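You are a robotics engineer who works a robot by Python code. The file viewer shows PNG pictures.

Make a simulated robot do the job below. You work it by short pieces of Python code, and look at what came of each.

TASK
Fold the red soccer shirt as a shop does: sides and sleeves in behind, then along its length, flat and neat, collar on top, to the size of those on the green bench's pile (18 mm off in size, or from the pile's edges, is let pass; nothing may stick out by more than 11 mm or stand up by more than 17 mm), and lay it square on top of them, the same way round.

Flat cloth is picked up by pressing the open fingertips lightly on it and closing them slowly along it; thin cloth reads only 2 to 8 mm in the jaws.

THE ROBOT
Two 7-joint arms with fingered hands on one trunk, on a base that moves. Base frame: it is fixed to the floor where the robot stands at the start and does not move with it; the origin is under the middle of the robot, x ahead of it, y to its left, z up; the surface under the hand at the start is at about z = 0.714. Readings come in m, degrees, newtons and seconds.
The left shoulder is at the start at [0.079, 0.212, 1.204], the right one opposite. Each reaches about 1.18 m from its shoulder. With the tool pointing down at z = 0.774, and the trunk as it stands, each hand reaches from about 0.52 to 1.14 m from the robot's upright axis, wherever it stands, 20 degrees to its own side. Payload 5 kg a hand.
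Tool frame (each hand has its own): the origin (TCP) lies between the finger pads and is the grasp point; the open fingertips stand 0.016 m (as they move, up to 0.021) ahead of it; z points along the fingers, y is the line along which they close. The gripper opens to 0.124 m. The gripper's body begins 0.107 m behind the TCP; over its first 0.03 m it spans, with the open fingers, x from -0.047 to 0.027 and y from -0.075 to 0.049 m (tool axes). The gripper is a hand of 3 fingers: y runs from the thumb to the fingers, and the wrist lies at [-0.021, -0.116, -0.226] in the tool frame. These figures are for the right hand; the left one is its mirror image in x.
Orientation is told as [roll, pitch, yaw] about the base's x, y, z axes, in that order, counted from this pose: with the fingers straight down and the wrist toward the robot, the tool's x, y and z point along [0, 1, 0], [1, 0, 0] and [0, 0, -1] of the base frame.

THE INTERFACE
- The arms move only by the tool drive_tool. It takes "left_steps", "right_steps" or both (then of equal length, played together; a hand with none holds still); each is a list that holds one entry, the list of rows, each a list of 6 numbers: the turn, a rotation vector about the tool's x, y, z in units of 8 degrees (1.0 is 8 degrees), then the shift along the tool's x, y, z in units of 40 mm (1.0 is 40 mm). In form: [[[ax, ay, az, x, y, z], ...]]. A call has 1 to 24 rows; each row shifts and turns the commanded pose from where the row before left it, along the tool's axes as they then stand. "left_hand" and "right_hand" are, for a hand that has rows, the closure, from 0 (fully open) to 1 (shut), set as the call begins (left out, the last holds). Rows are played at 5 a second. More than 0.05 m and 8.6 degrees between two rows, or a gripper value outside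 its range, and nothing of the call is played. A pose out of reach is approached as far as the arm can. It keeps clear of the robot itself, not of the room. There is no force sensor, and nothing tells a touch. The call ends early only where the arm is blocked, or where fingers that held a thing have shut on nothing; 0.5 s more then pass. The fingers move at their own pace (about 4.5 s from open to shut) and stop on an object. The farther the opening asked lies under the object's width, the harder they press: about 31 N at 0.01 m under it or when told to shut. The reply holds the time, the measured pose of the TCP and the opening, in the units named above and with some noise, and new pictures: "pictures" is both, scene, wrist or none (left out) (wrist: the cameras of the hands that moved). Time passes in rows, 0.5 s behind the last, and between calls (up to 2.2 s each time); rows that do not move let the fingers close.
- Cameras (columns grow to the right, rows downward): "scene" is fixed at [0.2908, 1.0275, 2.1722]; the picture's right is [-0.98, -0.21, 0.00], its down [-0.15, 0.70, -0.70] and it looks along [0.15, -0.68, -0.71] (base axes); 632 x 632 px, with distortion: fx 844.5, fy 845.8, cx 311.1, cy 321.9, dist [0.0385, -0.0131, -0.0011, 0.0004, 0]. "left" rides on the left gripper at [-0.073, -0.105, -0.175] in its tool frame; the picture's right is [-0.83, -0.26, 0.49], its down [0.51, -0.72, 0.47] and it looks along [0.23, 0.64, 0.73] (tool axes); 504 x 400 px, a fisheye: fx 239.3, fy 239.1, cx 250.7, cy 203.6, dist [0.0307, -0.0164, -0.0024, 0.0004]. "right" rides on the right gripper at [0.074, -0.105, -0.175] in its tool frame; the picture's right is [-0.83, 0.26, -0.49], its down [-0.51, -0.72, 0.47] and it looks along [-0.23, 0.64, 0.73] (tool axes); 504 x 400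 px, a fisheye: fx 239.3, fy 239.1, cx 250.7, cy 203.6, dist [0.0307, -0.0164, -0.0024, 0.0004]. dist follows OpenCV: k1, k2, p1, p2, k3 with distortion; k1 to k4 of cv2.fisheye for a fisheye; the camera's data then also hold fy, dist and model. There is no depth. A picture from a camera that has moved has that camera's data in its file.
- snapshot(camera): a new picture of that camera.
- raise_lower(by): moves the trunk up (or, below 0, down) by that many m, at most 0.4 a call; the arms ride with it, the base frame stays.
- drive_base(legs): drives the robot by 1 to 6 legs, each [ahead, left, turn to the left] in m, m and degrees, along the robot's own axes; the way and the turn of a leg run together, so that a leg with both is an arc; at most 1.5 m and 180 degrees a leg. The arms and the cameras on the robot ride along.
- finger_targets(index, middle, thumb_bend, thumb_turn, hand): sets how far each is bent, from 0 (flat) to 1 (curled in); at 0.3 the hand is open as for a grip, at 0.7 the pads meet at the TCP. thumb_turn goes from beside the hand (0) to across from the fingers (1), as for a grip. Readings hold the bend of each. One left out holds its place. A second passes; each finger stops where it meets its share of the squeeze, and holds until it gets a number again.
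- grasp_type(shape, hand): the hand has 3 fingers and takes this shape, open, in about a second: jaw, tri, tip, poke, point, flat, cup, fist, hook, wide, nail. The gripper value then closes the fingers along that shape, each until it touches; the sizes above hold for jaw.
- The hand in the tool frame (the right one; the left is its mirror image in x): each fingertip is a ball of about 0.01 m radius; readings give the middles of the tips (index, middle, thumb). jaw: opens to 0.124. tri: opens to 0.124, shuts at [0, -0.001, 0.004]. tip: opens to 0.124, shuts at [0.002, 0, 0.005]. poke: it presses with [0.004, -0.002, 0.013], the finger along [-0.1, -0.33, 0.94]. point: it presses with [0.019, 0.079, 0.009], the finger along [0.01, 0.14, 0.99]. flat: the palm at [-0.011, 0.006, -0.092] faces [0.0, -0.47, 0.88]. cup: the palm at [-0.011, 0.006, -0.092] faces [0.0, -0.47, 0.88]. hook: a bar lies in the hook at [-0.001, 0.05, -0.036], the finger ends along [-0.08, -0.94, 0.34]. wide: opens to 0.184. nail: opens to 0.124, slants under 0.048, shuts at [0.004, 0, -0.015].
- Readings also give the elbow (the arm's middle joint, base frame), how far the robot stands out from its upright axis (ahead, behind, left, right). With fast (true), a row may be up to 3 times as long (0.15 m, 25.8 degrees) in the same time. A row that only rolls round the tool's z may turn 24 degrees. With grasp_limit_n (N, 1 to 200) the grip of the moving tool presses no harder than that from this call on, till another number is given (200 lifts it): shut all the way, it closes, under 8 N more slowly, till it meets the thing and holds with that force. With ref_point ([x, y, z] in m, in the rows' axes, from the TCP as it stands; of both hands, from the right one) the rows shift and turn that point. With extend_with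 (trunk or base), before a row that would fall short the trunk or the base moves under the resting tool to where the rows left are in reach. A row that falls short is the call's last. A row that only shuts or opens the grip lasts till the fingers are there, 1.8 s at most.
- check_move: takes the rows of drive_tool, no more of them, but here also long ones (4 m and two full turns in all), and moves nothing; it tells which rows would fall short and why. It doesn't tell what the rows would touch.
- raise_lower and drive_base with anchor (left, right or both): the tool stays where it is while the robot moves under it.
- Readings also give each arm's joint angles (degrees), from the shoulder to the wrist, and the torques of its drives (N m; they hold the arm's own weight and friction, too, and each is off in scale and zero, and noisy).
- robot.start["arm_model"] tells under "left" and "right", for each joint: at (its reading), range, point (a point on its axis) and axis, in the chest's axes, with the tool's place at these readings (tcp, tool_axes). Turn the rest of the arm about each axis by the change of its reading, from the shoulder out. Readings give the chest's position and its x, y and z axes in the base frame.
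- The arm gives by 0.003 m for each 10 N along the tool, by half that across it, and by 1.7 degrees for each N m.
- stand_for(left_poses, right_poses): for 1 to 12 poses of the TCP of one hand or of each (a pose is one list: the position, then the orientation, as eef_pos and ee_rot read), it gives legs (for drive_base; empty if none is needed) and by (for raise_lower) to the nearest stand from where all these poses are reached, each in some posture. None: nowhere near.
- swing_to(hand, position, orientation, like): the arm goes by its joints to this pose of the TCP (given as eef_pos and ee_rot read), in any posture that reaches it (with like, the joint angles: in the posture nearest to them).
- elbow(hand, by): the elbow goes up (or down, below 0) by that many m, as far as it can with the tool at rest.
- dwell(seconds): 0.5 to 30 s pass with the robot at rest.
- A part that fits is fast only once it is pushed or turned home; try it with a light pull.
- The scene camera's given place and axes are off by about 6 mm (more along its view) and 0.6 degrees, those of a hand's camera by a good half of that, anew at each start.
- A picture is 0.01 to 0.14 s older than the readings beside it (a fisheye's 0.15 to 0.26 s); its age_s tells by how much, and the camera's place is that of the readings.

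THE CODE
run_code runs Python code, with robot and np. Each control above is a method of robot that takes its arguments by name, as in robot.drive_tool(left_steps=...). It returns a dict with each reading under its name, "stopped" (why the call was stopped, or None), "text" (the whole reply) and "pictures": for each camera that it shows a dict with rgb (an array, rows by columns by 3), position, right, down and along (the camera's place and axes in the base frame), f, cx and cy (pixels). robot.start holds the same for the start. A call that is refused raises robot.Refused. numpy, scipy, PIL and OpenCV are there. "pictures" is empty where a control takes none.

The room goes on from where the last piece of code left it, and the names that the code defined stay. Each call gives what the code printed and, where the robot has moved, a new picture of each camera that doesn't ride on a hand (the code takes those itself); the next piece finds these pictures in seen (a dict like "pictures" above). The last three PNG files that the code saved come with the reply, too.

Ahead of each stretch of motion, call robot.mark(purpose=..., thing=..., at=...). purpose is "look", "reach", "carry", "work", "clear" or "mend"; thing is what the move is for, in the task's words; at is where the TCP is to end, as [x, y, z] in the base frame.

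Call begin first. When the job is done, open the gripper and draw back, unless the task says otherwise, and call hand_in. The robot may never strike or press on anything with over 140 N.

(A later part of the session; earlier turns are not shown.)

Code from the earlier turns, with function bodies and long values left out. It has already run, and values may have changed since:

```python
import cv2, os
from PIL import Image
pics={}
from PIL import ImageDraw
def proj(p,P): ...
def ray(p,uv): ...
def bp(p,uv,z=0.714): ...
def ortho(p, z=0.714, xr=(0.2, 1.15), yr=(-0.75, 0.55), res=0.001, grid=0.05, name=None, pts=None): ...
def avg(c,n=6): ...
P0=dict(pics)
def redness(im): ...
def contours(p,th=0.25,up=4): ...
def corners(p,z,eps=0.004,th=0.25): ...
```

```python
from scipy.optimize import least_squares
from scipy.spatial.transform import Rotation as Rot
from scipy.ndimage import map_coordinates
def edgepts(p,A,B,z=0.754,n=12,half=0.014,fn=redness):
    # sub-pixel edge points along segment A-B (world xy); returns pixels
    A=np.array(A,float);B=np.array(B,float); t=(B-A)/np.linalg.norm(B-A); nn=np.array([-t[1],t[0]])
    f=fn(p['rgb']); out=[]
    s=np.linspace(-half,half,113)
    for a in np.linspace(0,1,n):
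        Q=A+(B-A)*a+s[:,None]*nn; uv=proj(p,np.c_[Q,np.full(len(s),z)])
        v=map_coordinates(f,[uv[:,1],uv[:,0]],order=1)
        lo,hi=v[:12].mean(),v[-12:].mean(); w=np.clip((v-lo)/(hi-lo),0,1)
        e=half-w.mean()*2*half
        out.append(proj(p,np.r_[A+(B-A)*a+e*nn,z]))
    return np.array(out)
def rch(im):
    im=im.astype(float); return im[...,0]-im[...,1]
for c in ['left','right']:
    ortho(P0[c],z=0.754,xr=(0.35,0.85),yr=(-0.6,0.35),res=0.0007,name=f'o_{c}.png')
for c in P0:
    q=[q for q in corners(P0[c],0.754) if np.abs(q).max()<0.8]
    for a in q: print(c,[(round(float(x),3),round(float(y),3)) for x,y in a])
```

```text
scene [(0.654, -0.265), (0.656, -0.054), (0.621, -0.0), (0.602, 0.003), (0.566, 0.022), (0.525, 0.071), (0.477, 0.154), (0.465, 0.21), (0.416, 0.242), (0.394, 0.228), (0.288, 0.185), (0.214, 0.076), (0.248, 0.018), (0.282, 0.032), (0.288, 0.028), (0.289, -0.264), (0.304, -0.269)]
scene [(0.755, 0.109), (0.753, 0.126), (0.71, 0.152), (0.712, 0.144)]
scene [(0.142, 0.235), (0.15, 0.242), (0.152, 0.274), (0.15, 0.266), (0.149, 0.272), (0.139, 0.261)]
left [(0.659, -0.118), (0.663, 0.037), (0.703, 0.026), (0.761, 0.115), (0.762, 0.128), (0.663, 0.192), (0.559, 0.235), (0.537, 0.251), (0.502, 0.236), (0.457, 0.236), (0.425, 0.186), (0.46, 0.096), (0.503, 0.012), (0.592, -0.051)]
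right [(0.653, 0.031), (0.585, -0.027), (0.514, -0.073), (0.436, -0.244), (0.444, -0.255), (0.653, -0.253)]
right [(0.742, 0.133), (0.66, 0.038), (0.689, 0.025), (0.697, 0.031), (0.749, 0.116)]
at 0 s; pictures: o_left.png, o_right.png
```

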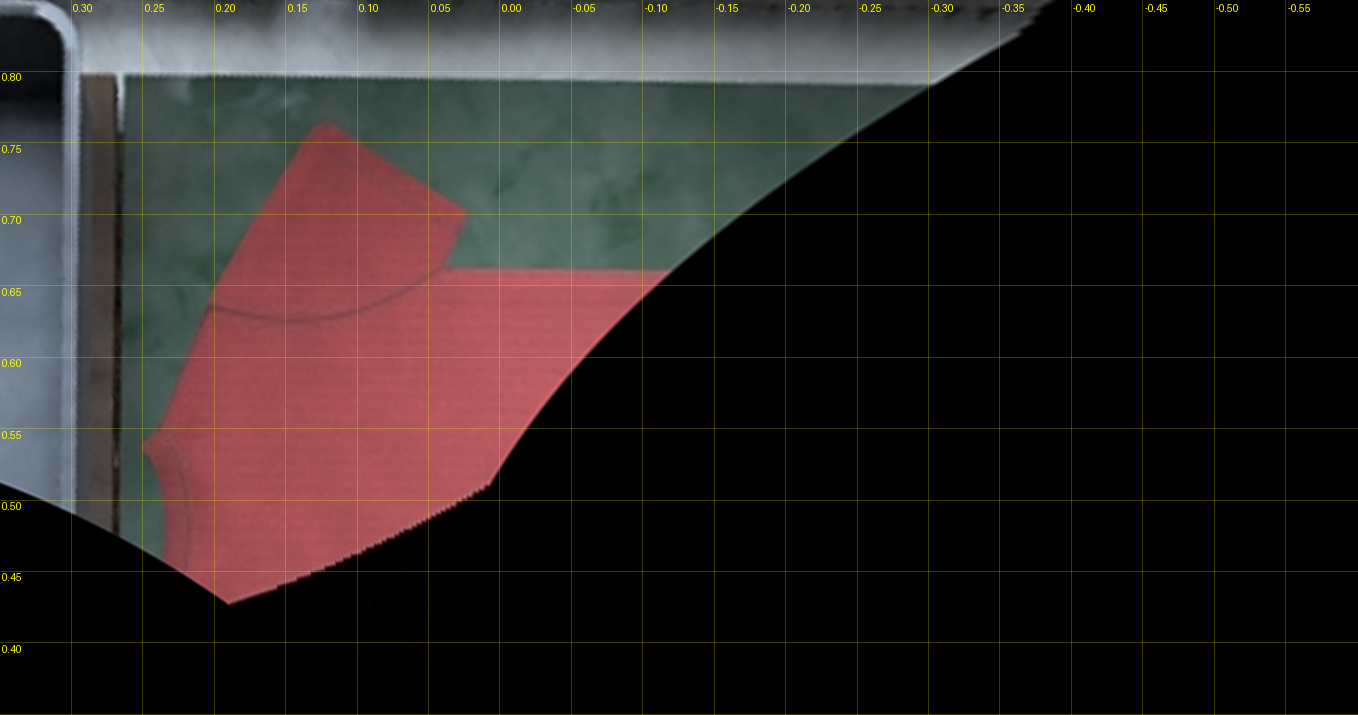

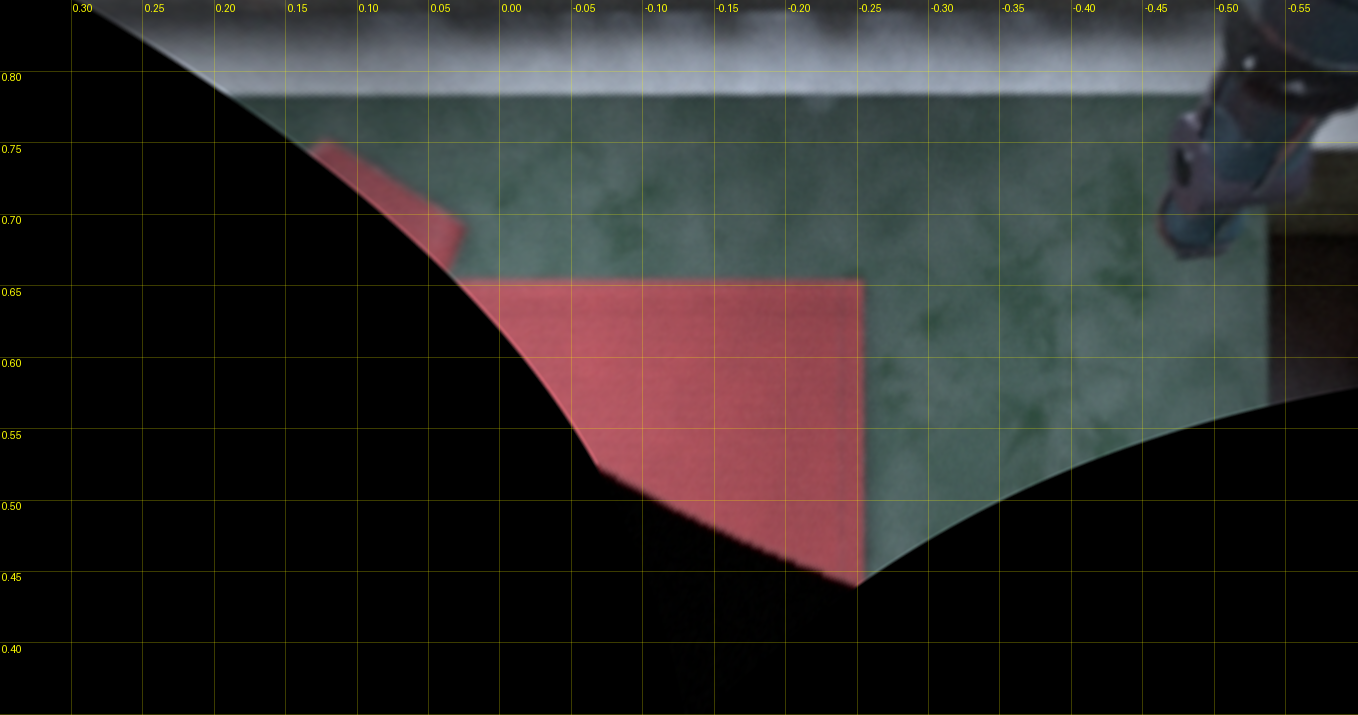

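```python
def gray(im): return im.astype(float).mean(-1)
def green(im):
    im=im.astype(float); return im[...,1]-im[...,0]
obs=[]
def add(c,name,A,B,fn=rch,n=10,half=0.012): obs.append((c,name,edgepts(P0[c],A,B,fn=fn,n=n,half=half)))
add('scene','far',(0.656,-0.08),(0.656,-0.25)); add('scene','hem',(0.64,-0.268),(0.30,-0.268)); add('scene','near',(0.287,-0.25),(0.287,0.01))
add('scene','ncuff',(0.242,0.025),(0.22,0.063),n=4); add('scene','nsh',(0.385,0.224),(0.30,0.19),n=6)
add('scene','fsh',(0.745,0.132),(0.73,0.141),n=3,half=0.006)
add('scene','bfar',(0.789,0.19),(0.789,0.10),fn=gray,n=4);add('scene','bfar',(0.788,-0.2),(0.788,-0.53),fn=gray); add('scene','bright',(0.68,-0.55),(0.46,-0.55),fn=green)
add('scene','bleft',(0.40,0.262),(0.36,0.262),fn=green,n=4,half=0.008); add('scene','bnear',(0.153,-0.1),(0.153,-0.5),fn=green)
add('left','far',(0.663,0.02),(0.66,-0.09)); add('left','fcuff',(0.71,0.036),(0.753,0.105)); add('left','fsh',(0.74,0.143),(0.66,0.194));add('left','fsh2',(0.63,0.206),(0.57,0.23))
add('left','fun',(0.675,0.034),(0.69,0.027),n=3,half=0.008)
add('left','bfar',(0.797,0.2),(0.791,-0.25),fn=gray); add('left','bleft',(0.74,0.265),(0.5,0.267),fn=green,half=0.008)
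add('right','far',(0.654,0.0),(0.654,-0.24)); add('right','hem',(0.64,-0.255),(0.47,-0.255)); add('right','fcuff',(0.70,0.037),(0.74,0.10))
add('right','fun',(0.668,0.033),(0.682,0.027),n=3,half=0.008)
add('right','bfar',(0.784,0.15),(0.784,-0.45),fn=gray); add('right','bright',(0.66,-0.538),(0.585,-0.538),fn=green,n=5)
def corr(p,d):
    q=dict(p); M=np.stack([p['right'],p['down'],p['along']],1); M2=M@Rot.from_rotvec(d[3:]).as_matrix()
    q['position']=p['position']+M@d[:3]; q['right'],q['down'],q['along']=M2.T; return q
names=['far','hem','near','ncuff','nsh','fsh','fsh2','fcuff','fun','bfar','bright','bleft','bnear']
def resid(v,show=False):
    cams={c:corr(P0[c],v[6*i:6*i+6]) for i,c in enumerate(['scene','left','right'])}
    z,yb,ys,xc,hw,yh,bf,br,bl,bn,ca,cd,sa,sd,s2a,s2d,ua,ud=v[18:]
    r=[]
    for c,nm,uv in obs:
        b=nm[0]=='b'; Q=bp(cams[c],uv,z+(0 if b else 0.002))[:,:2]
        a=yb if b else ys; Q=(Q-[0.47,0])@np.array([[np.cos(a),-np.sin(a)],[np.sin(a),np.cos(a)]])+[0.47,0]
        X=Q[:,0]-xc; Y=Q[:,1]
        ln=lambda an,d,s:s*X*np.cos(an)+Y*np.sin(an)-d
        e={'far':X-hw,'near':X+hw,'hem':Y-yh,'bfar':Q[:,0]-bf,'bnear':Q[:,0]-bn,'bright':Y-br,'bleft':Y-bl,
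           'fcuff':ln(ca,cd,1),'ncuff':ln(ca,cd,-1),'fsh':ln(sa,sd,1),'nsh':ln(s2a,s2d,-1),'fsh2':ln(s2a,s2d,1),'fun':ln(ua,ud,1)}[nm]
        if show: print(c,nm,(e*1000).mean().round(1),(e*1000).std().round(1))
        r.append(e/0.0015)
    r.append(v[:6]/np.r_[.005,.005,.009,[np.radians(.45)]*3])
    for i in(1,2): r.append(v[6*i:6*i+6]/np.r_[.004,.004,.004,[np.radians(.35)]*3])
    r.append([yb/0.003,(ua+1.1)/0.1])
    return np.concatenate(r)
v0=np.r_[np.zeros(18),0.754,0,0,0.472,0.184,-0.26,0.79,-0.545,0.265,0.153,-0.55,0.18,1.0,0.26,1.15,0.25,-1.1,0.05]
s=least_squares(resid,v0,x_scale=0.01); resid(s.x,True)
cov=np.linalg.inv(s.jac.T@s.jac); print(s.x[:18].reshape(3,6)); print(s.x[18:]); print(np.sqrt(np.diag(cov))[18:])
DC={c:s.x[6*i:6*i+6].copy() for i,c in enumerate(['scene','left','right'])}
```

```text
scene far -0.4 0.1
scene hem -0.4 0.4
scene near -0.1 0.1
scene ncuff -0.1 0.1
scene nsh -0.4 0.4
scene fsh -0.2 0.1
scene bfar -0.3 0.2
scene bfar 0.5 0.2
scene bright 0.3 0.6
scene bleft 0.9 0.3
scene bnear 0.0 2.3
left far -0.4 0.3
left fcuff 0.2 0.2
left fsh 0.1 0.3
left fsh2 0.3 0.2
left fun -0.5 3.0
left bfar 0.1 0.3
left bleft -0.4 0.8
right far 0.6 0.3
right hem 0.4 0.1
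right fcuff -0.2 0.2
right fun 0.5 2.5
right bfar -0.5 0.2
right bright -0.6 0.3
[[ 0.001   0.0007  0.0088 -0.0043 -0.004   0.0003]
 [-0.0024  0.0022 -0.0013 -0.0083 -0.0018 -0.005 ]
 [ 0.0023 -0.0009  0.0015  0.0097 -0.004   0.0098]]
[ 0.7553 -0.0033  0.0021  0.4771  0.1825 -0.2516  0.792  -0.5309  0.2694  0.1617 -0.5625  0.1728  1.0291  0.2615  1.1954  0.2496 -1.5439 -0.0294]
[0.0043 0.0023 0.0029 0.0032 0.0011 0.0037 0.0036 0.005  0.0032 0.004  0.0132 0.0032 0.0134 0.0032 0.015  0.003  0.0722 0.0151]
at 0 s; pictures: none, as the robot has not moved
```

```python
ZT=0.755
def C(p,c): return corr(p,DC[c])
ortho(C(P0['scene'],'scene'),z=0.795,xr=(0.15,0.52),yr=(-0.6,-0.22),res=0.0004,grid=0.02,name='pile.png')
R0=np.array([[0,1,0],[1,0,0],[0,0,-1.]]).T
def RM(rpy): return Rot.from_euler('xyz',rpy,degrees=True).as_matrix()@R0
def RPY(R): return Rot.from_matrix(R@R0.T).as_euler('xyz',degrees=True)
S=robot.start
CMD={h:(np.array(S[h+'_eef_pos']),RM(S[h+'_ee_rot'])) for h in('left','right')}
def rows_from(start,poses):
    p,R=start; rows=[]
    for q,Q in poses:
        rows.append(np.r_[np.degrees(Rot.from_matrix(R.T@Q).as_rotvec())/8,R.T@(np.array(q)-p)/0.04].tolist()); p,R=np.array(q),Q
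    return rows
def PO(x,y,z,r=0,p=0,yw=0): return (np.array([x,y,z],float),RM([r,p,yw]))
L=[[0.715,0.117,0.775,0,0,0],[0.44,0.117,0.785,0,-20,0],[0.24,0.117,0.775,0,0,0],[0.52,0.117,0.79,0,20,0],[0.58,0.117,0.90,0,0,0],[0.38,0.117,0.90,0,0,0]]
Rr=[[0.63,-0.23,0.775,0,0,0],[0.52,-0.23,0.785,0,-20,0],[0.325,-0.23,0.775,0,0,0],[0.43,-0.23,0.79,0,20,0]]
print(robot.stand_for(left_poses=L,right_poses=Rr)['text'])
for bx in(0.30,0.35):
    r=robot.check_move(left_steps=[rows_from(CMD['left'],[PO(a[0]+bx,*a[1:]) for a in L])]); print(bx,r['text'])
    r=robot.check_move(right_steps=[rows_from(CMD['right'],[PO(a[0]+bx,*a[1:]) for a in Rr])]); print(bx,r['text'])
```

```text
legs: [[-0.075, 0.075, 0.0]]
by: 0.1
0.3 every row is in reach
left fingertips at the last pose, as now bent (base frame): [[0.751, 0.108, 0.896], [0.751, 0.133, 0.895], [0.608, 0.117, 0.898]]
0.3 every row is in reach
right fingertips at the last pose, as now bent (base frame): [[0.795, -0.221, 0.762], [0.796, -0.246, 0.761], [0.662, -0.23, 0.813]]
0.35 every row is in reach
left fingertips at the last pose, as now bent (base frame): [[0.801, 0.108, 0.896], [0.801, 0.133, 0.895], [0.658, 0.117, 0.898]]
0.35 every row is in reach
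right fingertips at the last pose, as now bent (base frame): [[0.845, -0.221, 0.762], [0.846, -0.246, 0.761], [0.712, -0.23, 0.813]]
at 0 s; pictures: scene, pile.png
```

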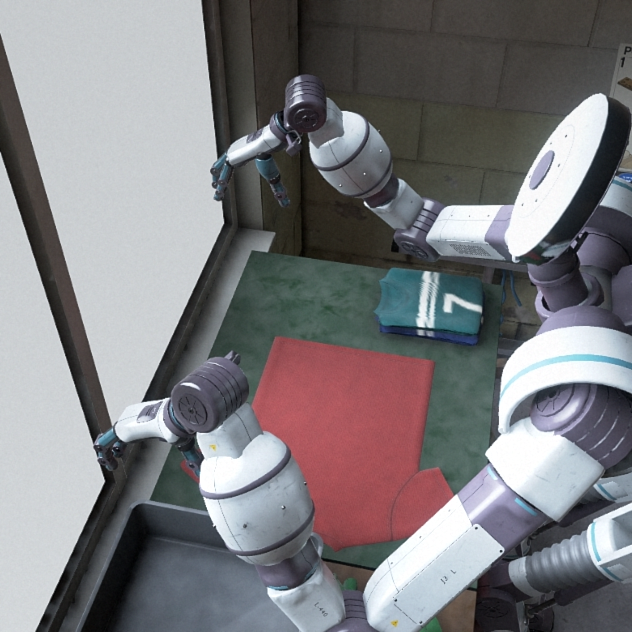

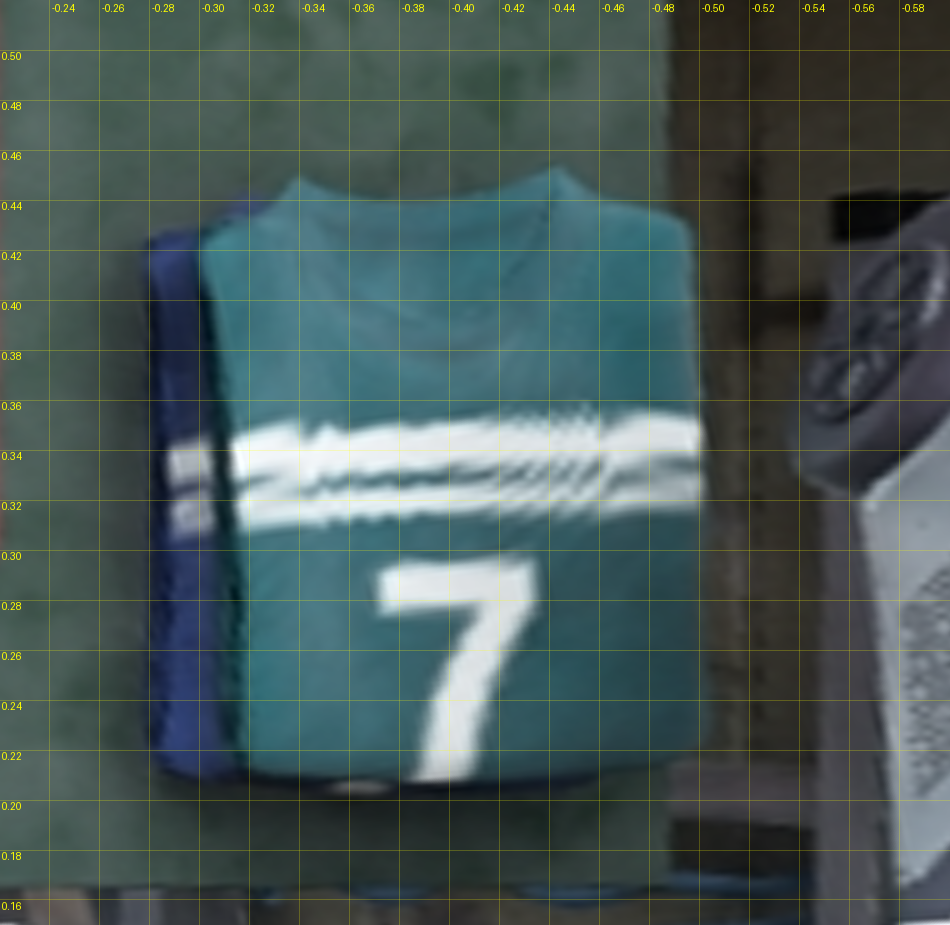

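```python
def st(r,keys=('eef_pos','ee_rot','width')):
    print('t',r['clock'],'stopped',r['stopped'])
    for h in('left','right'): print(h,*[r[h+'_'+k] for k in keys])
def sync(r):
    for h in('left','right'): CMD[h]=(np.array(r[h+'_eef_pos']),RM(r[h+'_ee_rot']))
robot.mark(purpose='reach',thing='red soccer shirt',at=[0.715,0.117,0.775])
r=robot.raise_lower(by=0.10); print(r['text']); sync(r)
for bx in(0.22,0.27,0.32):
    a=robot.check_move(left_steps=[rows_from(CMD['left'],[PO(a[0]+bx,*a[1:]) for a in L])]); print(bx,a['text'].split('\n')[0])
    a=robot.check_move(right_steps=[rows_from(CMD['right'],[PO(a[0]+bx,*a[1:]) for a in Rr])]); print(bx,a['text'].split('\n')[0])
```

```text
clock: 1.8
left_eef_pos: [0.7058, 0.3024, 1.1317]
left_ee_rot: [0.0, 0.4, -0.1]
left_width: 0.1238
left_shape: jaw
left_bend: [0.3, 0.3, 0.3, 0.97]
left_fingertips: [[-0.009, 0.071, 0.0038], [0.0162, 0.071, 0.0056], [0.0001, -0.0714, 0.002]]
left_joint angles: [60.3, 35.5, -11.8, 115.2, 37.6, -107.4, 24.6]
left_joint torques: [25.22, 16.07, 11.91, 5.79, -0.39, 1.14, 0.44]
left_elbow: [0.3329, 0.484, 1.0359]
right_eef_pos: [0.7317, -0.3679, 1.1538]
right_ee_rot: [-0.1, 0.6, 0.0]
right_width: 0.1238
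right_shape: jaw
right_bend: [0.3, 0.3, 0.3, 0.97]
right_fingertips: [[0.0079, 0.0711, 0.0038], [-0.0156, 0.071, 0.005], [-0.0006, -0.0726, 0.0022]]
right_joint angles: [63.1, 39.1, -9.4, 108.1, 41.2, -104.9, 19.1]
right_joint torques: [32.4, 16.04, 11.64, 7.57, -0.21, 1.17, 0.06]
right_elbow: [0.3331, -0.5091, 1.0631]
trunk travel left (down, up): [-0.499, 0.065]
robot x, y, heading: [-0.0027, -0.0021, -0.2]
stands out: [0.83, 0.26, 0.58, 0.6]
chest position: [0.032, 0.0001, 1.3181]
chest axes: [[0.941, 0.0, -0.3383], [0.0, 1.0, 0.0], [0.3383, 0.0, 0.941]]
0.22 every row is in reach
0.22 every row is in reach
0.27 every row is in reach
0.27 every row is in reach
0.32 left hand would fall short: row 1 (row 1: the arm is stretched; short by 0.003 m and 0.0 degrees; another posture of the arm reaches the last pose; with extend_with the robot looks for a place from which the rows are in reach)
0.32 every row is in reach
at 2 s; pictures: scene
```

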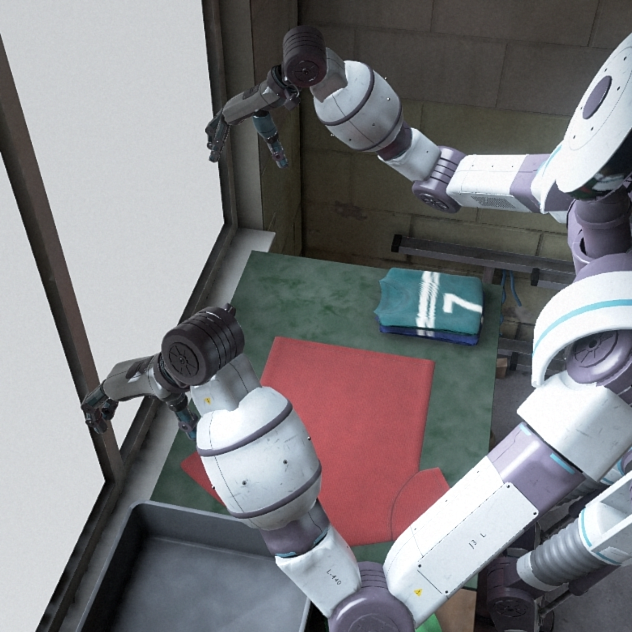

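```python
P1={c:avg(c) for c in('scene','left','right')}
r=robot.drive_base(legs=[[-0.23,0,0]]); print(r['text']); sync(r)
P2={c:avg(c) for c in('scene','left','right')}
for c in('left','right'): ortho(C(P2[c],c),z=ZT,xr=(0.1,0.9),yr=(-0.65,0.55),name=f'o_{c}.png')
ortho(C(P2['scene'],'scene'),z=ZT,xr=(0.1,0.9),yr=(-0.65,0.55),name='o_s.png');
```

```text
clock: 4.1
left_eef_pos: [0.479, 0.3016, 1.1333]
left_ee_rot: [0.0, 0.3, -0.2]
left_width: 0.1238
left_shape: jaw
left_bend: [0.3, 0.3, 0.3, 0.97]
left_fingertips: [[-0.009, 0.071, 0.0038], [0.0162, 0.071, 0.0056], [0.0001, -0.0714, 0.002]]
left_joint angles: [60.4, 35.5, -11.8, 115.2, 37.6, -107.4, 24.6]
left_joint torques: [26.52, 16.44, 11.01, 6.19, -0.39, 1.41, 0.42]
left_elbow: [0.1068, 0.4831, 1.0359]
right_eef_pos: [0.5026, -0.3696, 1.1546]
right_ee_rot: [-0.1, 0.5, -0.1]
right_width: 0.1238
right_shape: jaw
right_bend: [0.3, 0.3, 0.3, 0.97]
right_fingertips: [[0.0079, 0.0711, 0.0038], [-0.0156, 0.071, 0.005], [-0.0006, -0.0726, 0.0022]]
right_joint angles: [63.0, 39.1, -9.3, 108.2, 41.2, -104.8, 19.1]
right_joint torques: [34.02, 15.09, 11.28, 7.16, -0.43, 1.25, 0.08]
right_elbow: [0.104, -0.509, 1.0631]
trunk travel left (down, up): [-0.499, 0.065]
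robot x, y, heading: [-0.2316, 0.0032, -0.1]
stands out: [0.83, 0.26, 0.58, 0.6]
chest position: [-0.1961, 0.0003, 1.3185]
chest axes: [[0.9412, -0.0021, -0.3378], [0.0023, 1.0, 0.0], [0.3378, -0.0008, 0.9412]]
at 4 s; pictures: scene, o_left.png, o_right.png, o_s.png
```

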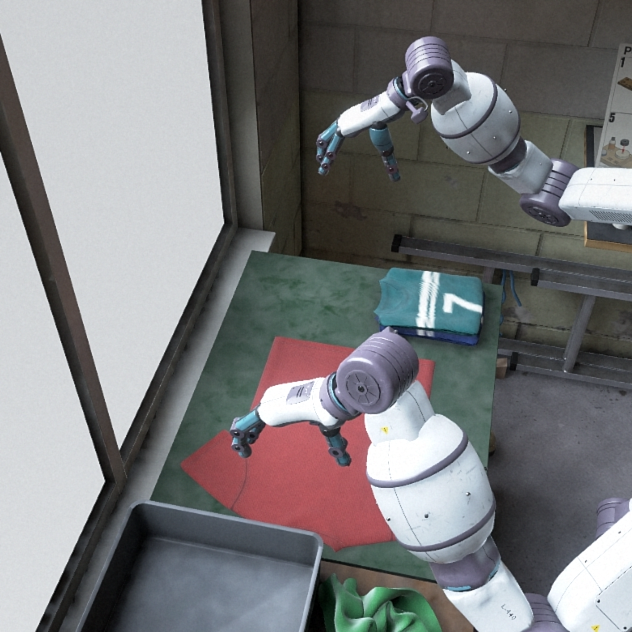

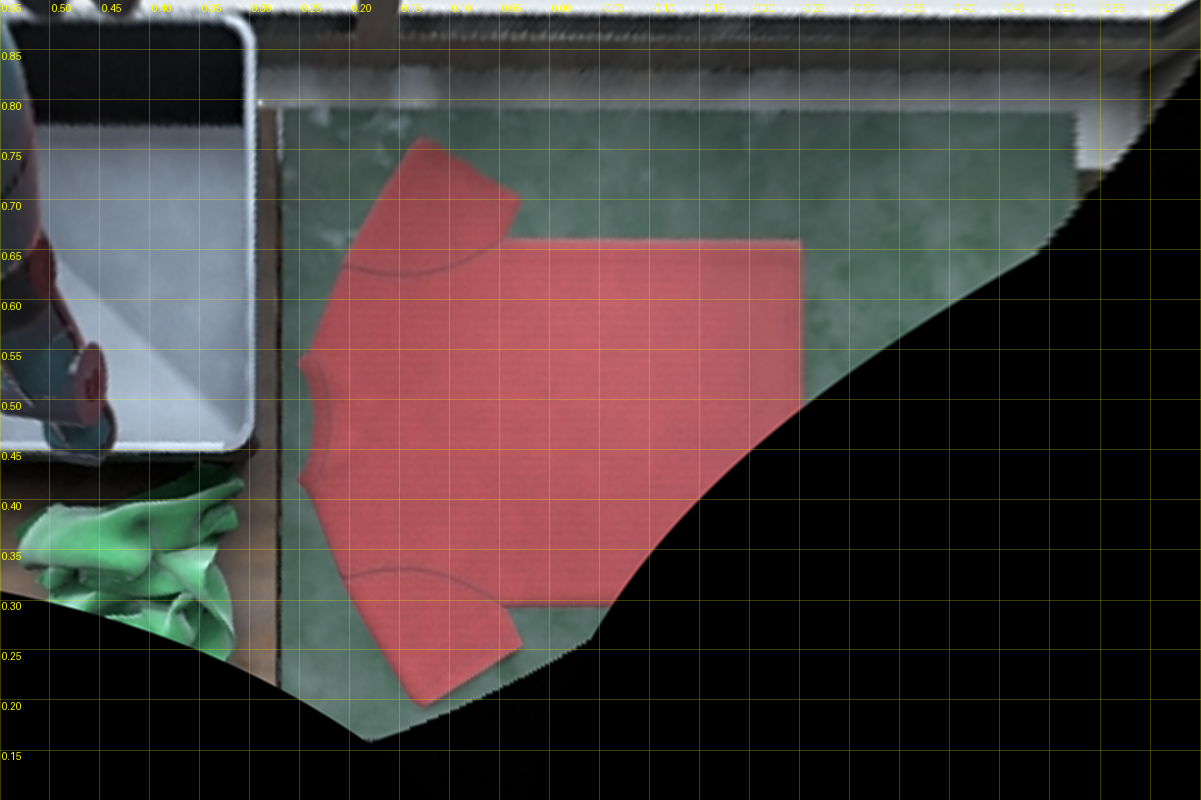

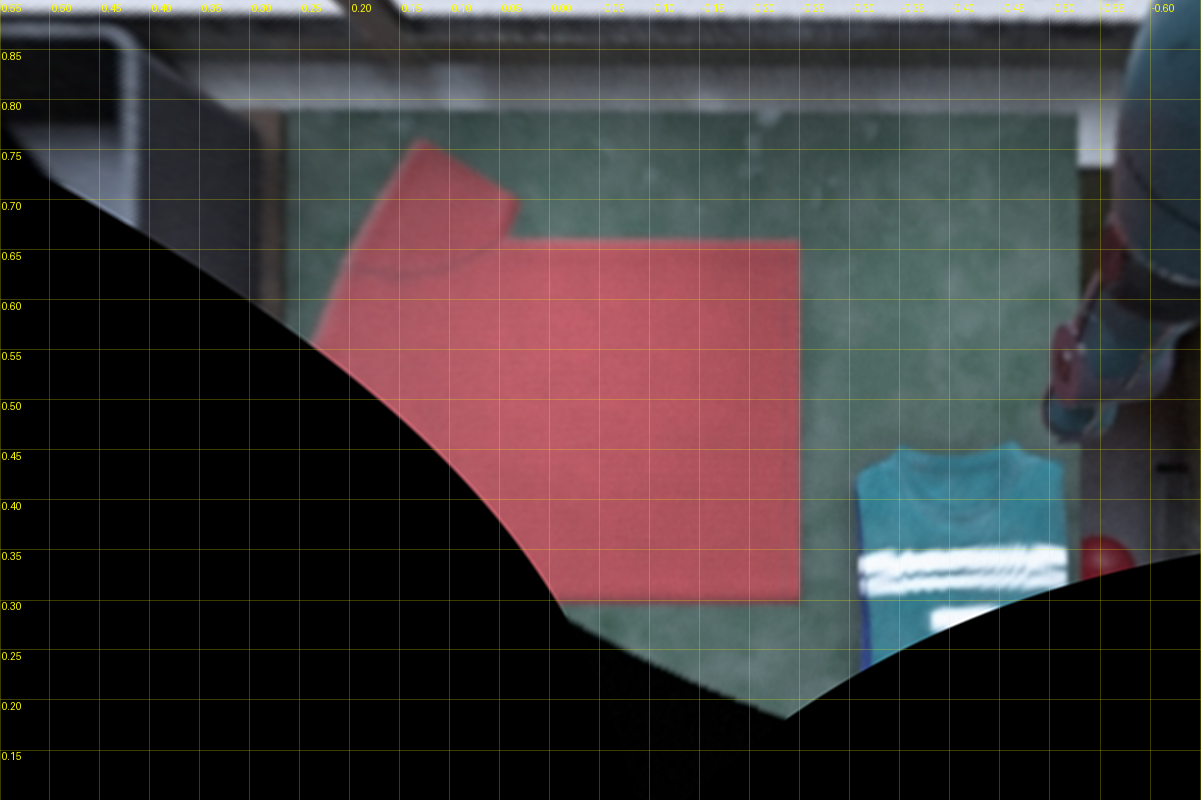

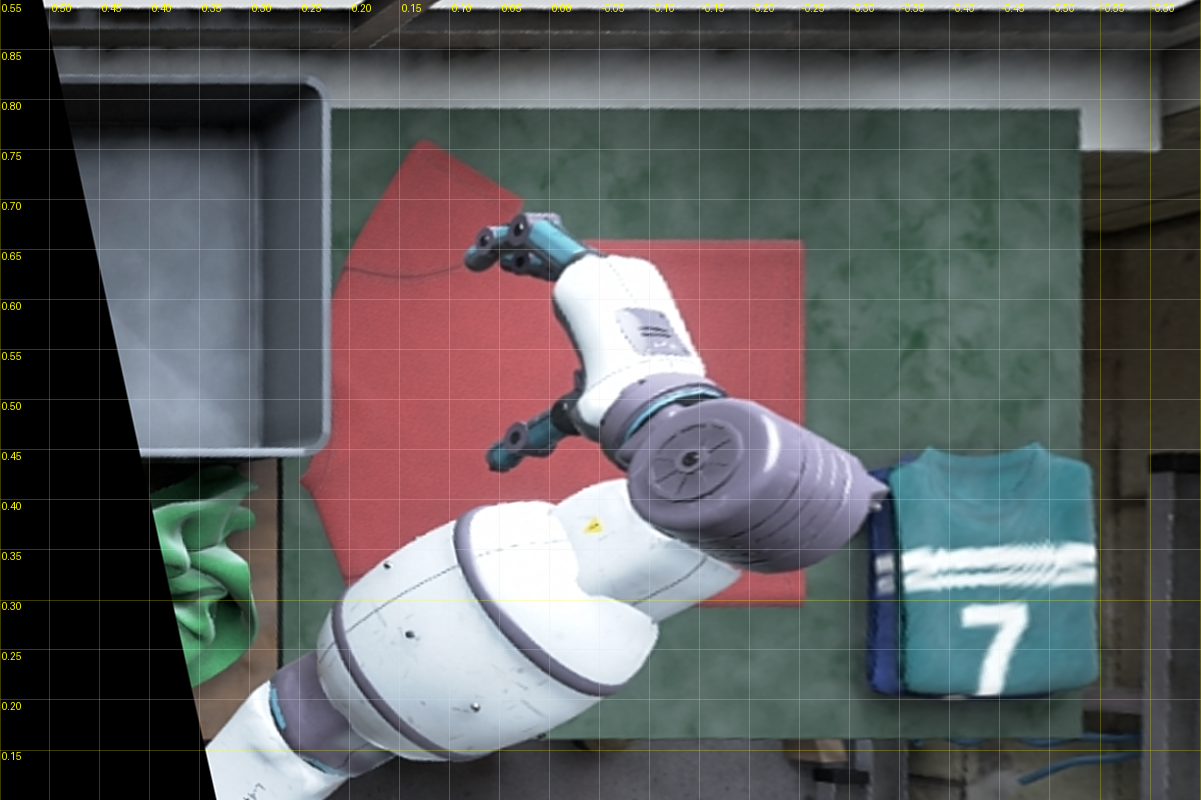

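```python
from scipy.interpolate import CubicSpline, PchipInterpolator
def readings(n=12):
    rs=[robot.snapshot(camera='left') for _ in range(n)]
    o={}
    for k in rs[0]:
        if k.startswith(('left_','right_')) and 'shape' not in k: o[k]=np.mean([np.array(q[k],float) for q in rs],0); o[k+'_sd']=np.std([np.array(q[k],float) for q in rs],0)
    o['clock']=rs[-1].get('clock'); o['stopped']=None
    return o
q=robot.snapshot(camera='left'); print(q.keys())
m=readings(); print({k:v for k,v in m.items() if 'eef' in k or 'rot' in k or 'torq' in k})
```

```text
dict_keys(['stopped', 'text', 'taken', 'pictures'])
{}
at 4 s; pictures: none, as the robot has not moved
```

```python
print(q['text'],q['taken'])
for c in('left','right'):
    A=np.array([robot.snapshot(camera=c)['pictures'][c]['position'] for _ in range(8)]); print(A.mean(0),A.std(0))
for h,o in(('left',[-0.073,-0.105,-0.175]),('right',[0.074,-0.105,-0.175])):
    print(h,CMD[h][0]+CMD[h][1]@o)
```

```text
taken 
[0.3751 0.2287 1.3076] [0. 0. 0.]
[ 0.3992 -0.2959  1.329 ] [0. 0. 0.]
left [0.3747 0.229  1.3088]
right [ 0.3993 -0.2951  1.3304]
at 4 s; pictures: none, as the robot has not moved
```

```python
from scipy.spatial.transform import Slerp
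def six(h): return np.r_[CMD[h][0],RPY(CMD[h][1])]
def path(h,wps,n,ease=True):
    # smooth path through waypoints (x,y,z,roll,pitch,yaw), n rows
    W=np.array([six(h)]+[list(w)+[0]*(6-len(w)) for w in wps],float)
    d=np.maximum(np.linalg.norm(np.diff(W[:,:3],axis=0),axis=1),np.abs(np.diff(W[:,3:],axis=0)).max(1)/200)+1e-6
    s=np.r_[0,np.cumsum(d)]/d.sum(); f=PchipInterpolator(s,W)
    t=np.arange(1,n+1)/n
    if ease: t=0.5*t+0.5*(0.5-0.5*np.cos(np.pi*t))
    return f(t)
LOG=[]
def play(left=None,right=None,lh=None,rh=None,check=False,**kw):
    a={}
    for h,P in(('left',left),('right',right)):
        if P is not None: a[h+'_steps']=[rows_from(CMD[h],[PO(*w) for w in P])]
    if check:
        for k,v in a.items():
            v=np.array(v[0]); print(k,'max step',(np.linalg.norm(v[:,3:],axis=1).max()*0.04).round(3),(np.linalg.norm(v[:,:3],axis=1).max()*8).round(1))
        print([l for l in robot.check_move(**a)['text'].split('\n') if 'fingertips' not in l]); return
    if lh is not None: a['left_hand']=lh
    if rh is not None: a['right_hand']=rh
    r=robot.drive_tool(**a,**kw); LOG.append(r)
    for h,P in(('left',left),('right',right)):
        if P is not None: CMD[h]=PO(*P[-1])
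    if r['stopped']: print('STOPPED',r['stopped'])
    return r
def show(r,hs=('left','right')):
    print('t',r['clock'],r['stopped'])
    for h in hs:
        print(h,'cmd',six(h)[:3],six(h)[3:].round(1),'| is',r[h+'_eef_pos'],r[h+'_ee_rot'],'w',r[h+'_width'])
        print('   tips',r[h+'_fingertips'],'bend',r[h+'_bend']); print('   q',r[h+'_joint angles'],'tau',r[h+'_joint torques'],'elb',r[h+'_elbow'])
def hold(h,n): return np.tile(six(h),(n,1))
def gap(w): return float(np.clip(1-w/0.124,0,1))
CMD['left']=PO(0.4792,0.3014,1.1324,0,0.3,-0.2); CMD['right']=PO(0.5026,-0.370,1.1535,-0.05,0.55,-0.1)
pl=path('left',[[0.62,0.17,0.98],[0.712,0.116,0.815]],16); pr=path('right',[[0.57,-0.28,0.98],[0.624,-0.224,0.815]],16)
play(pl,pr,check=True)
robot.mark(purpose='reach',thing='red soccer shirt, far sleeve and hem corner',at=[0.712,0.116,0.775])
r=play(pl,pr,gap(0.04),gap(0.04)); show(r)
def look(z=ZT,cams=('left','right'),xr=(0.15,0.82),yr=(-0.35,0.33),res=0.001,raw=True,n=3):
    P={c:C(avg(c,n),c) for c in('scene','left','right')}
    a=[]
    for c in ('scene',)+tuple(cams):
        ortho(P[c],z=z,xr=xr,yr=yr,res=res,name='/tmp/t.png'); a.append(np.array(Image.open('/tmp/t.png')))
    os.remove('/tmp/t.png')
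    Image.fromarray(np.hstack(a)).save('maps.png')
    if raw: Image.fromarray(np.hstack([cv2.resize(P[c]['rgb'],None,fx=1.8,fy=1.8,interpolation=cv2.INTER_CUBIC) for c in('left','right')])).save('hands.png')
    return P
P3=look()
```

```text
left_steps max step 0.034 0.1
right_steps max step 0.031 0.1
['every row is in reach']
t 7.7 None
left cmd [0.712 0.116 0.815] [0. 0. 0.] | is [0.7116, 0.1166, 0.8169] [0.0, 0.3, -0.2] w 0.0403
   tips [[-0.0078, 0.0285, 0.0043], [0.0165, 0.03, 0.0055], [-0.0004, -0.0315, 0.003]] bend [0.57, 0.57, 0.57, 1.0]
   q [66.2, 12.8, -34.8, 62.9, 17.8, -64.8, 25.8] tau [34.26, 3.56, 9.82, 10.19, -0.47, 1.4, 0.34] elb [0.1849, 0.297, 1.0081]
right cmd [ 0.624 -0.224  0.815] [0. 0. 0.] | is [0.6245, -0.2231, 0.8158] [0.0, 0.3, -0.2] w 0.0403
   tips [[0.0075, 0.0295, 0.0043], [-0.0148, 0.0289, 0.0048], [-0.0007, -0.0314, 0.0033]] bend [0.57, 0.57, 0.56, 1.0]
   q [53.1, 22.1, -25.0, 82.6, 19.5, -70.8, 21.1] tau [36.63, 8.41, 10.62, 13.59, -0.4, 1.39, 0.12] elb [0.0959, -0.3779, 0.9551]
at 8 s; pictures: scene, hands.png
```

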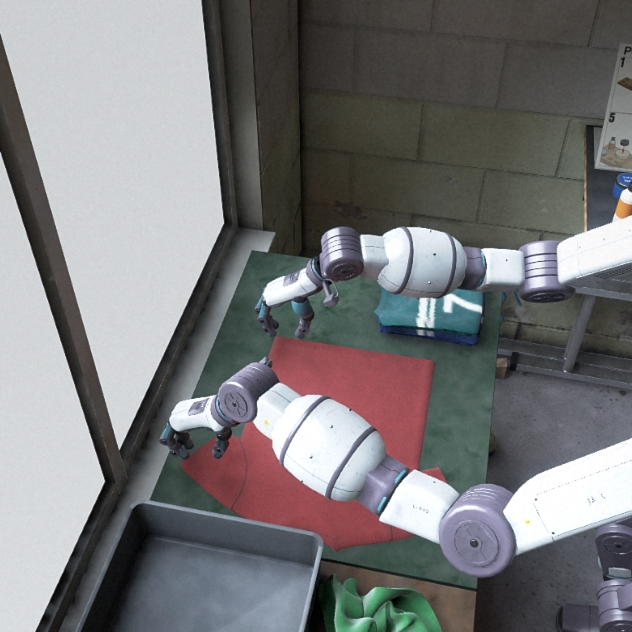

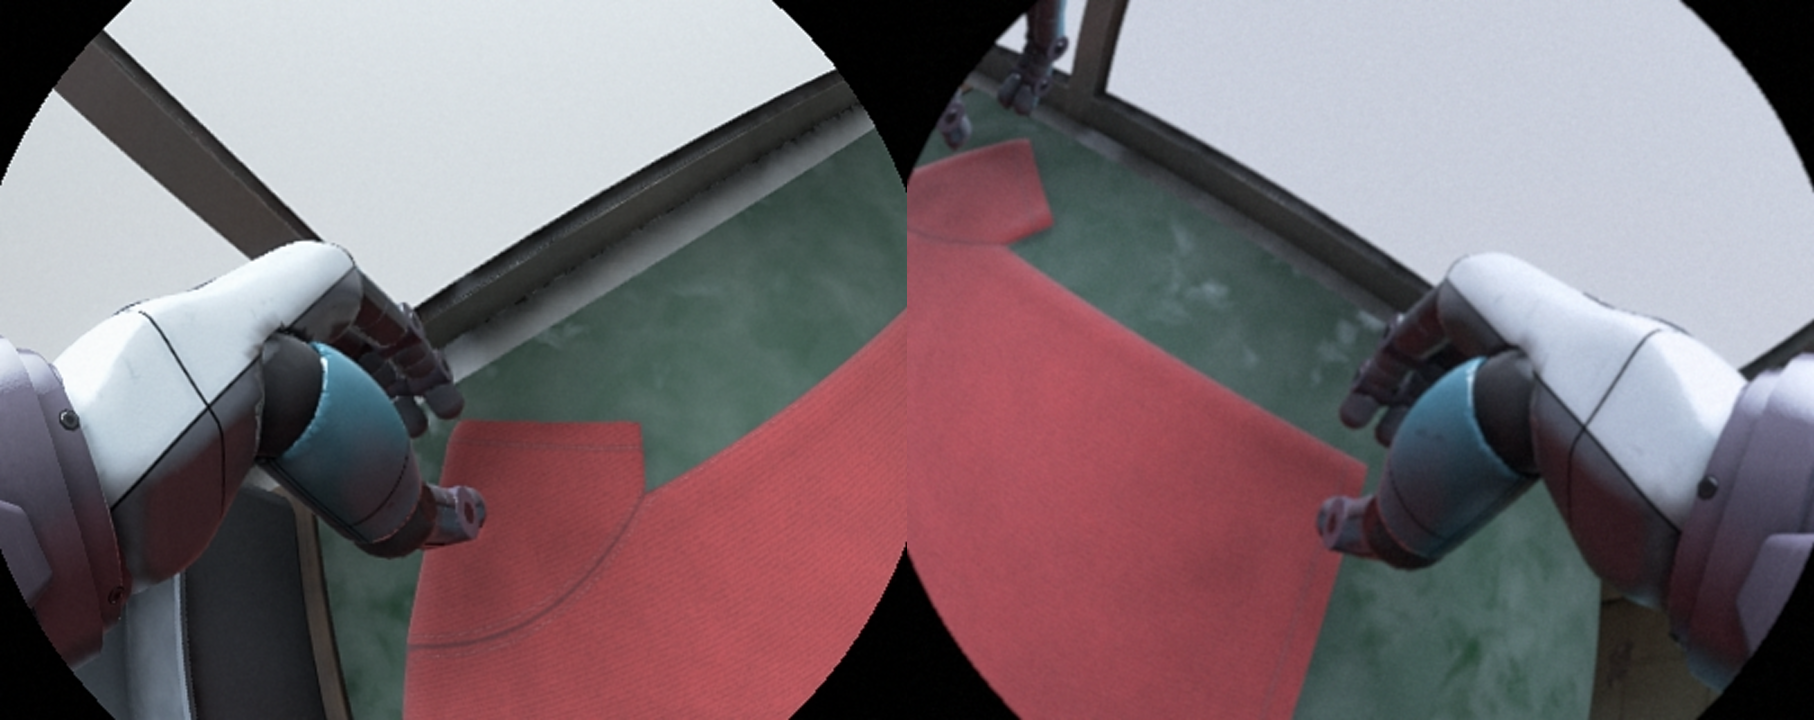

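```python
def orthoI(p,z=0.755,xr=(0.2,1.15),yr=(-0.75,0.55),res=0.001,grid=0.05,pts=None):
    xs=np.arange(xr[1],xr[0],-res); ys=np.arange(yr[1],yr[0],-res)
    Y,X=np.meshgrid(ys,xs); uv=proj(p,np.stack([X,Y,np.full_like(X,z)],-1)).astype(np.float32)
    I=Image.fromarray(cv2.remap(p['rgb'],uv[...,0],uv[...,1],cv2.INTER_CUBIC)); D=ImageDraw.Draw(I,'RGBA')
    if grid:
        for x in np.arange(np.ceil(xr[0]/grid)*grid,xr[1],grid):
            r=(xr[1]-x)/res; D.line([(0,r),(I.width,r)],fill=(255,255,0,50)); D.text((2,r),f'{x:.2f}',fill=(255,255,0,255))
        for y in np.arange(np.ceil(yr[0]/grid)*grid,yr[1],grid):
            c=(yr[1]-y)/res; D.line([(c,0),(c,I.height)],fill=(255,255,0,50)); D.text((c+2,2),f'{y:.2f}',fill=(255,255,0,255))
    if pts is not None:
        for q in pts:
            r=(xr[1]-q[0])/res; c=(yr[1]-q[1])/res; D.ellipse([c-3,r-3,c+3,r+3],outline=(0,255,255,255))
    return np.array(I)
def look(z=ZT,cams=('scene','left','right'),xr=(0.15,0.82),yr=(-0.35,0.33),res=0.001,raw=True,n=3,maps=True,pts=None,grid=0.05):
    P={c:C(avg(c,n),c) for c in('scene','left','right')}
    if maps: Image.fromarray(np.hstack([orthoI(P[c],z,xr,yr,res,grid,pts) for c in cams])).save('maps.png')
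    if raw: Image.fromarray(np.hstack([cv2.resize(P[c]['rgb'],None,fx=1.8,fy=1.8,interpolation=cv2.INTER_CUBIC) for c in('left','right')])).save('hands.png')
    return P
def tipsW(r,h): return np.array(r[h+'_eef_pos'])+np.array(r[h+'_fingertips'])@RM(r[h+'_ee_rot']).T
tp=np.vstack([tipsW(r,'left'),tipsW(r,'right')])
P3=look(z=0.757,cams=('left','right'),xr=(0.5,0.82),yr=(-0.3,0.26),res=0.0006,raw=False,pts=tp)
for z in(0.752,0.757,0.762):
  for c,segs in(('left',[((0.66,0.02),(0.66,-0.05)),((0.71,0.04),(0.75,0.10))]),('right',[((0.66,-0.05),(0.66,-0.22)),((0.6,-0.251),(0.57,-0.251)),((0.71,0.04),(0.75,0.10))])):
    print(z,c,[bp(P3[c],edgepts(P3[c],A,B,z=z,fn=rch),z)[:,:2].mean(0) for A,B in segs])
```

```text
0.752 left [array([ 0.6618, -0.015 ]), array([0.7294, 0.0704])]
0.752 right [array([ 0.6602, -0.135 ]), array([ 0.585 , -0.2531]), array([0.7284, 0.071 ])]
0.757 left [array([ 0.6607, -0.015 ]), array([0.7278, 0.0714])]
0.757 right [array([ 0.6573, -0.135 ]), array([ 0.585 , -0.2508]), array([0.7275, 0.0717])]
0.762 left [array([ 0.6595, -0.015 ]), array([0.7263, 0.0725])]
0.762 right [array([ 0.6545, -0.135 ]), array([ 0.585 , -0.2488]), array([0.7265, 0.0723])]
at 8 s; pictures: maps.png
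```

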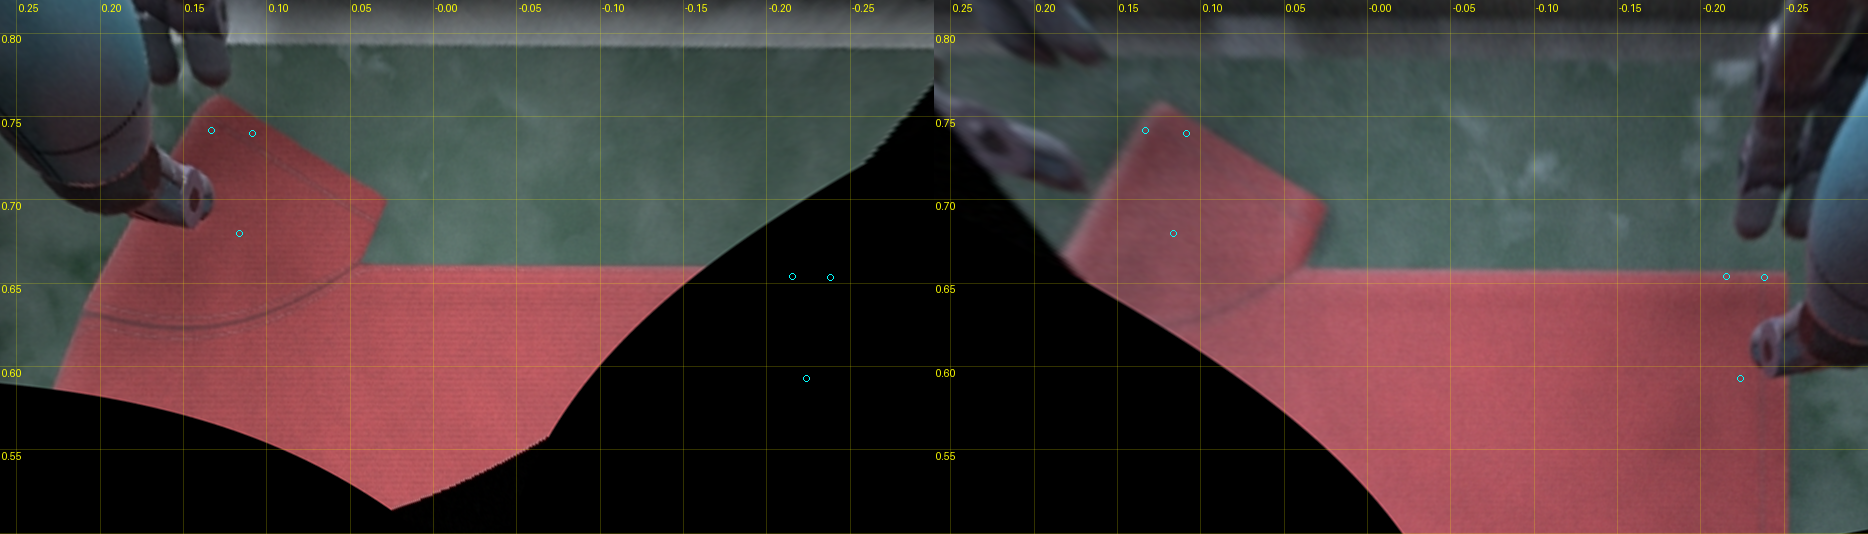

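```python
r=play(path('left',[[0.712,0.116,0.774]],5),path('right',[[0.621,-0.224,0.774]],5)); show(r)
r=play(path('left',[[0.712,0.116,0.771]],1),path('right',[[0.621,-0.224,0.771]],1)); show(r)
```

```text
t 9.1 None
left cmd [0.712 0.116 0.774] [0. 0. 0.] | is [0.7116, 0.1158, 0.7765] [0.0, 0.2, -0.2] w 0.0403
   tips [[-0.0078, 0.0285, 0.0043], [0.0165, 0.03, 0.0055], [-0.0004, -0.0315, 0.003]] bend [0.57, 0.57, 0.57, 1.0]
   q [65.1, 11.7, -35.0, 58.9, 16.7, -60.3, 25.6] tau [34.09, 3.36, 7.5, 9.62, -0.32, 1.21, 0.47] elb [0.1802, 0.288, 1.0001]
right cmd [ 0.621 -0.224  0.774] [0. 0. 0.] | is [0.6207, -0.2233, 0.7758] [0.0, 0.2, -0.2] w 0.0403
   tips [[0.0075, 0.0295, 0.0043], [-0.0148, 0.0289, 0.0048], [-0.0007, -0.0314, 0.0033]] bend [0.57, 0.57, 0.56, 1.0]
   q [51.3, 21.4, -25.3, 80.0, 18.4, -66.7, 21.0] tau [36.65, 8.74, 10.22, 13.9, -0.34, 1.4, 0.12] elb [0.085, -0.3729, 0.945]
t 9.8 None
left cmd [0.712 0.116 0.771] [0. 0. 0.] | is [0.7118, 0.1159, 0.7754] [-0.1, 0.0, -0.2] w 0.0406
   tips [[-0.0078, 0.0285, 0.0043], [0.0165, 0.03, 0.0055], [-0.0004, -0.0315, 0.003]] bend [0.57, 0.57, 0.57, 1.0]
   q [65.0, 11.7, -35.0, 58.8, 16.7, -59.9, 25.6] tau [31.66, 4.33, 6.77, 10.12, -0.34, 0.44, 0.28] elb [0.179, 0.2881, 1.0]
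right cmd [ 0.621 -0.224  0.771] [0. 0. 0.] | is [0.6207, -0.2235, 0.7725] [0.0, 0.2, -0.2] w 0.0403
   tips [[0.0075, 0.0295, 0.0043], [-0.0148, 0.0289, 0.0048], [-0.0007, -0.0314, 0.0033]] bend [0.57, 0.57, 0.56, 1.0]
   q [51.2, 21.3, -25.3, 79.6, 18.3, -66.3, 20.9] tau [36.51, 7.76, 10.86, 14.46, -0.32, 1.21, 0.11] elb [0.0852, -0.372, 0.9442]
at 10 s; pictures: scene
```

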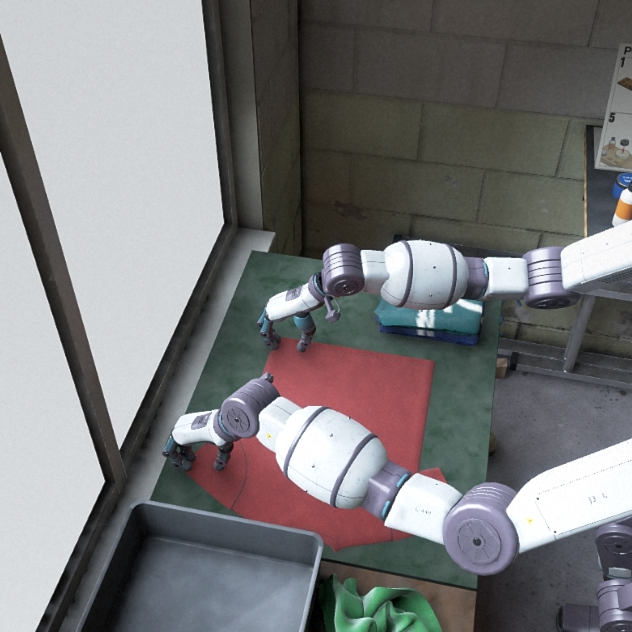

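```python
r=play(path('left',[[0.712,0.116,0.7700,2,-2,0]],2),path('right',[[0.621,-0.224,0.768,-1,-1.6,0]],2)); show(r)
P=look(maps=False)
def crop(P,c,pt,half=70,s=6):
    u,v=proj(P[c],np.array(pt,float)).round().astype(int); im=np.pad(P[c]['rgb'],((half,half),(half,half),(0,0)))
    im=im[v:v+2*half,u:u+2*half]; im=(255*(im/255.)**0.75).astype(np.uint8)
    return cv2.resize(im,None,fx=s,fy=s,interpolation=cv2.INTER_CUBIC)
def close_ups(P,half=60,s=6): Image.fromarray(np.hstack([crop(P,h,CMD[h][0]+[0,0,-0.01],half,s) for h in('left','right')])).save('close.png')
close_ups(P)
```

```text
t 10.7 None
left cmd [0.712 0.116 0.77 ] [ 2. -2.  0.] | is [0.7113, 0.1152, 0.776] [1.9, -1.8, 0.3] w 0.0403
   tips [[-0.0089, 0.0303, 0.0056], [0.0165, 0.03, 0.0055], [-0.0004, -0.0306, 0.0038]] bend [0.57, 0.57, 0.57, 1.0]
   q [64.3, 11.7, -35.8, 60.1, 13.4, -59.8, 27.6] tau [29.27, 3.22, 6.57, 7.8, -0.56, 0.36, 0.33] elb [0.176, 0.2882, 0.9961]
right cmd [ 0.621 -0.224  0.768] [-1.  -1.6  0. ] | is [0.6202, -0.2236, 0.7715] [-1.1, -1.4, -0.2] w 0.0403
   tips [[0.0075, 0.0295, 0.0043], [-0.0148, 0.0289, 0.0048], [-0.0007, -0.0314, 0.0033]] bend [0.57, 0.57, 0.56, 1.0]
   q [50.5, 21.4, -25.7, 80.4, 16.3, -65.2, 21.6] tau [34.38, 8.51, 8.94, 12.61, -0.36, 1.08, -0.07] elb [0.0799, -0.3722, 0.9412]
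at 11 s; pictures: scene, hands.png, close.png
```

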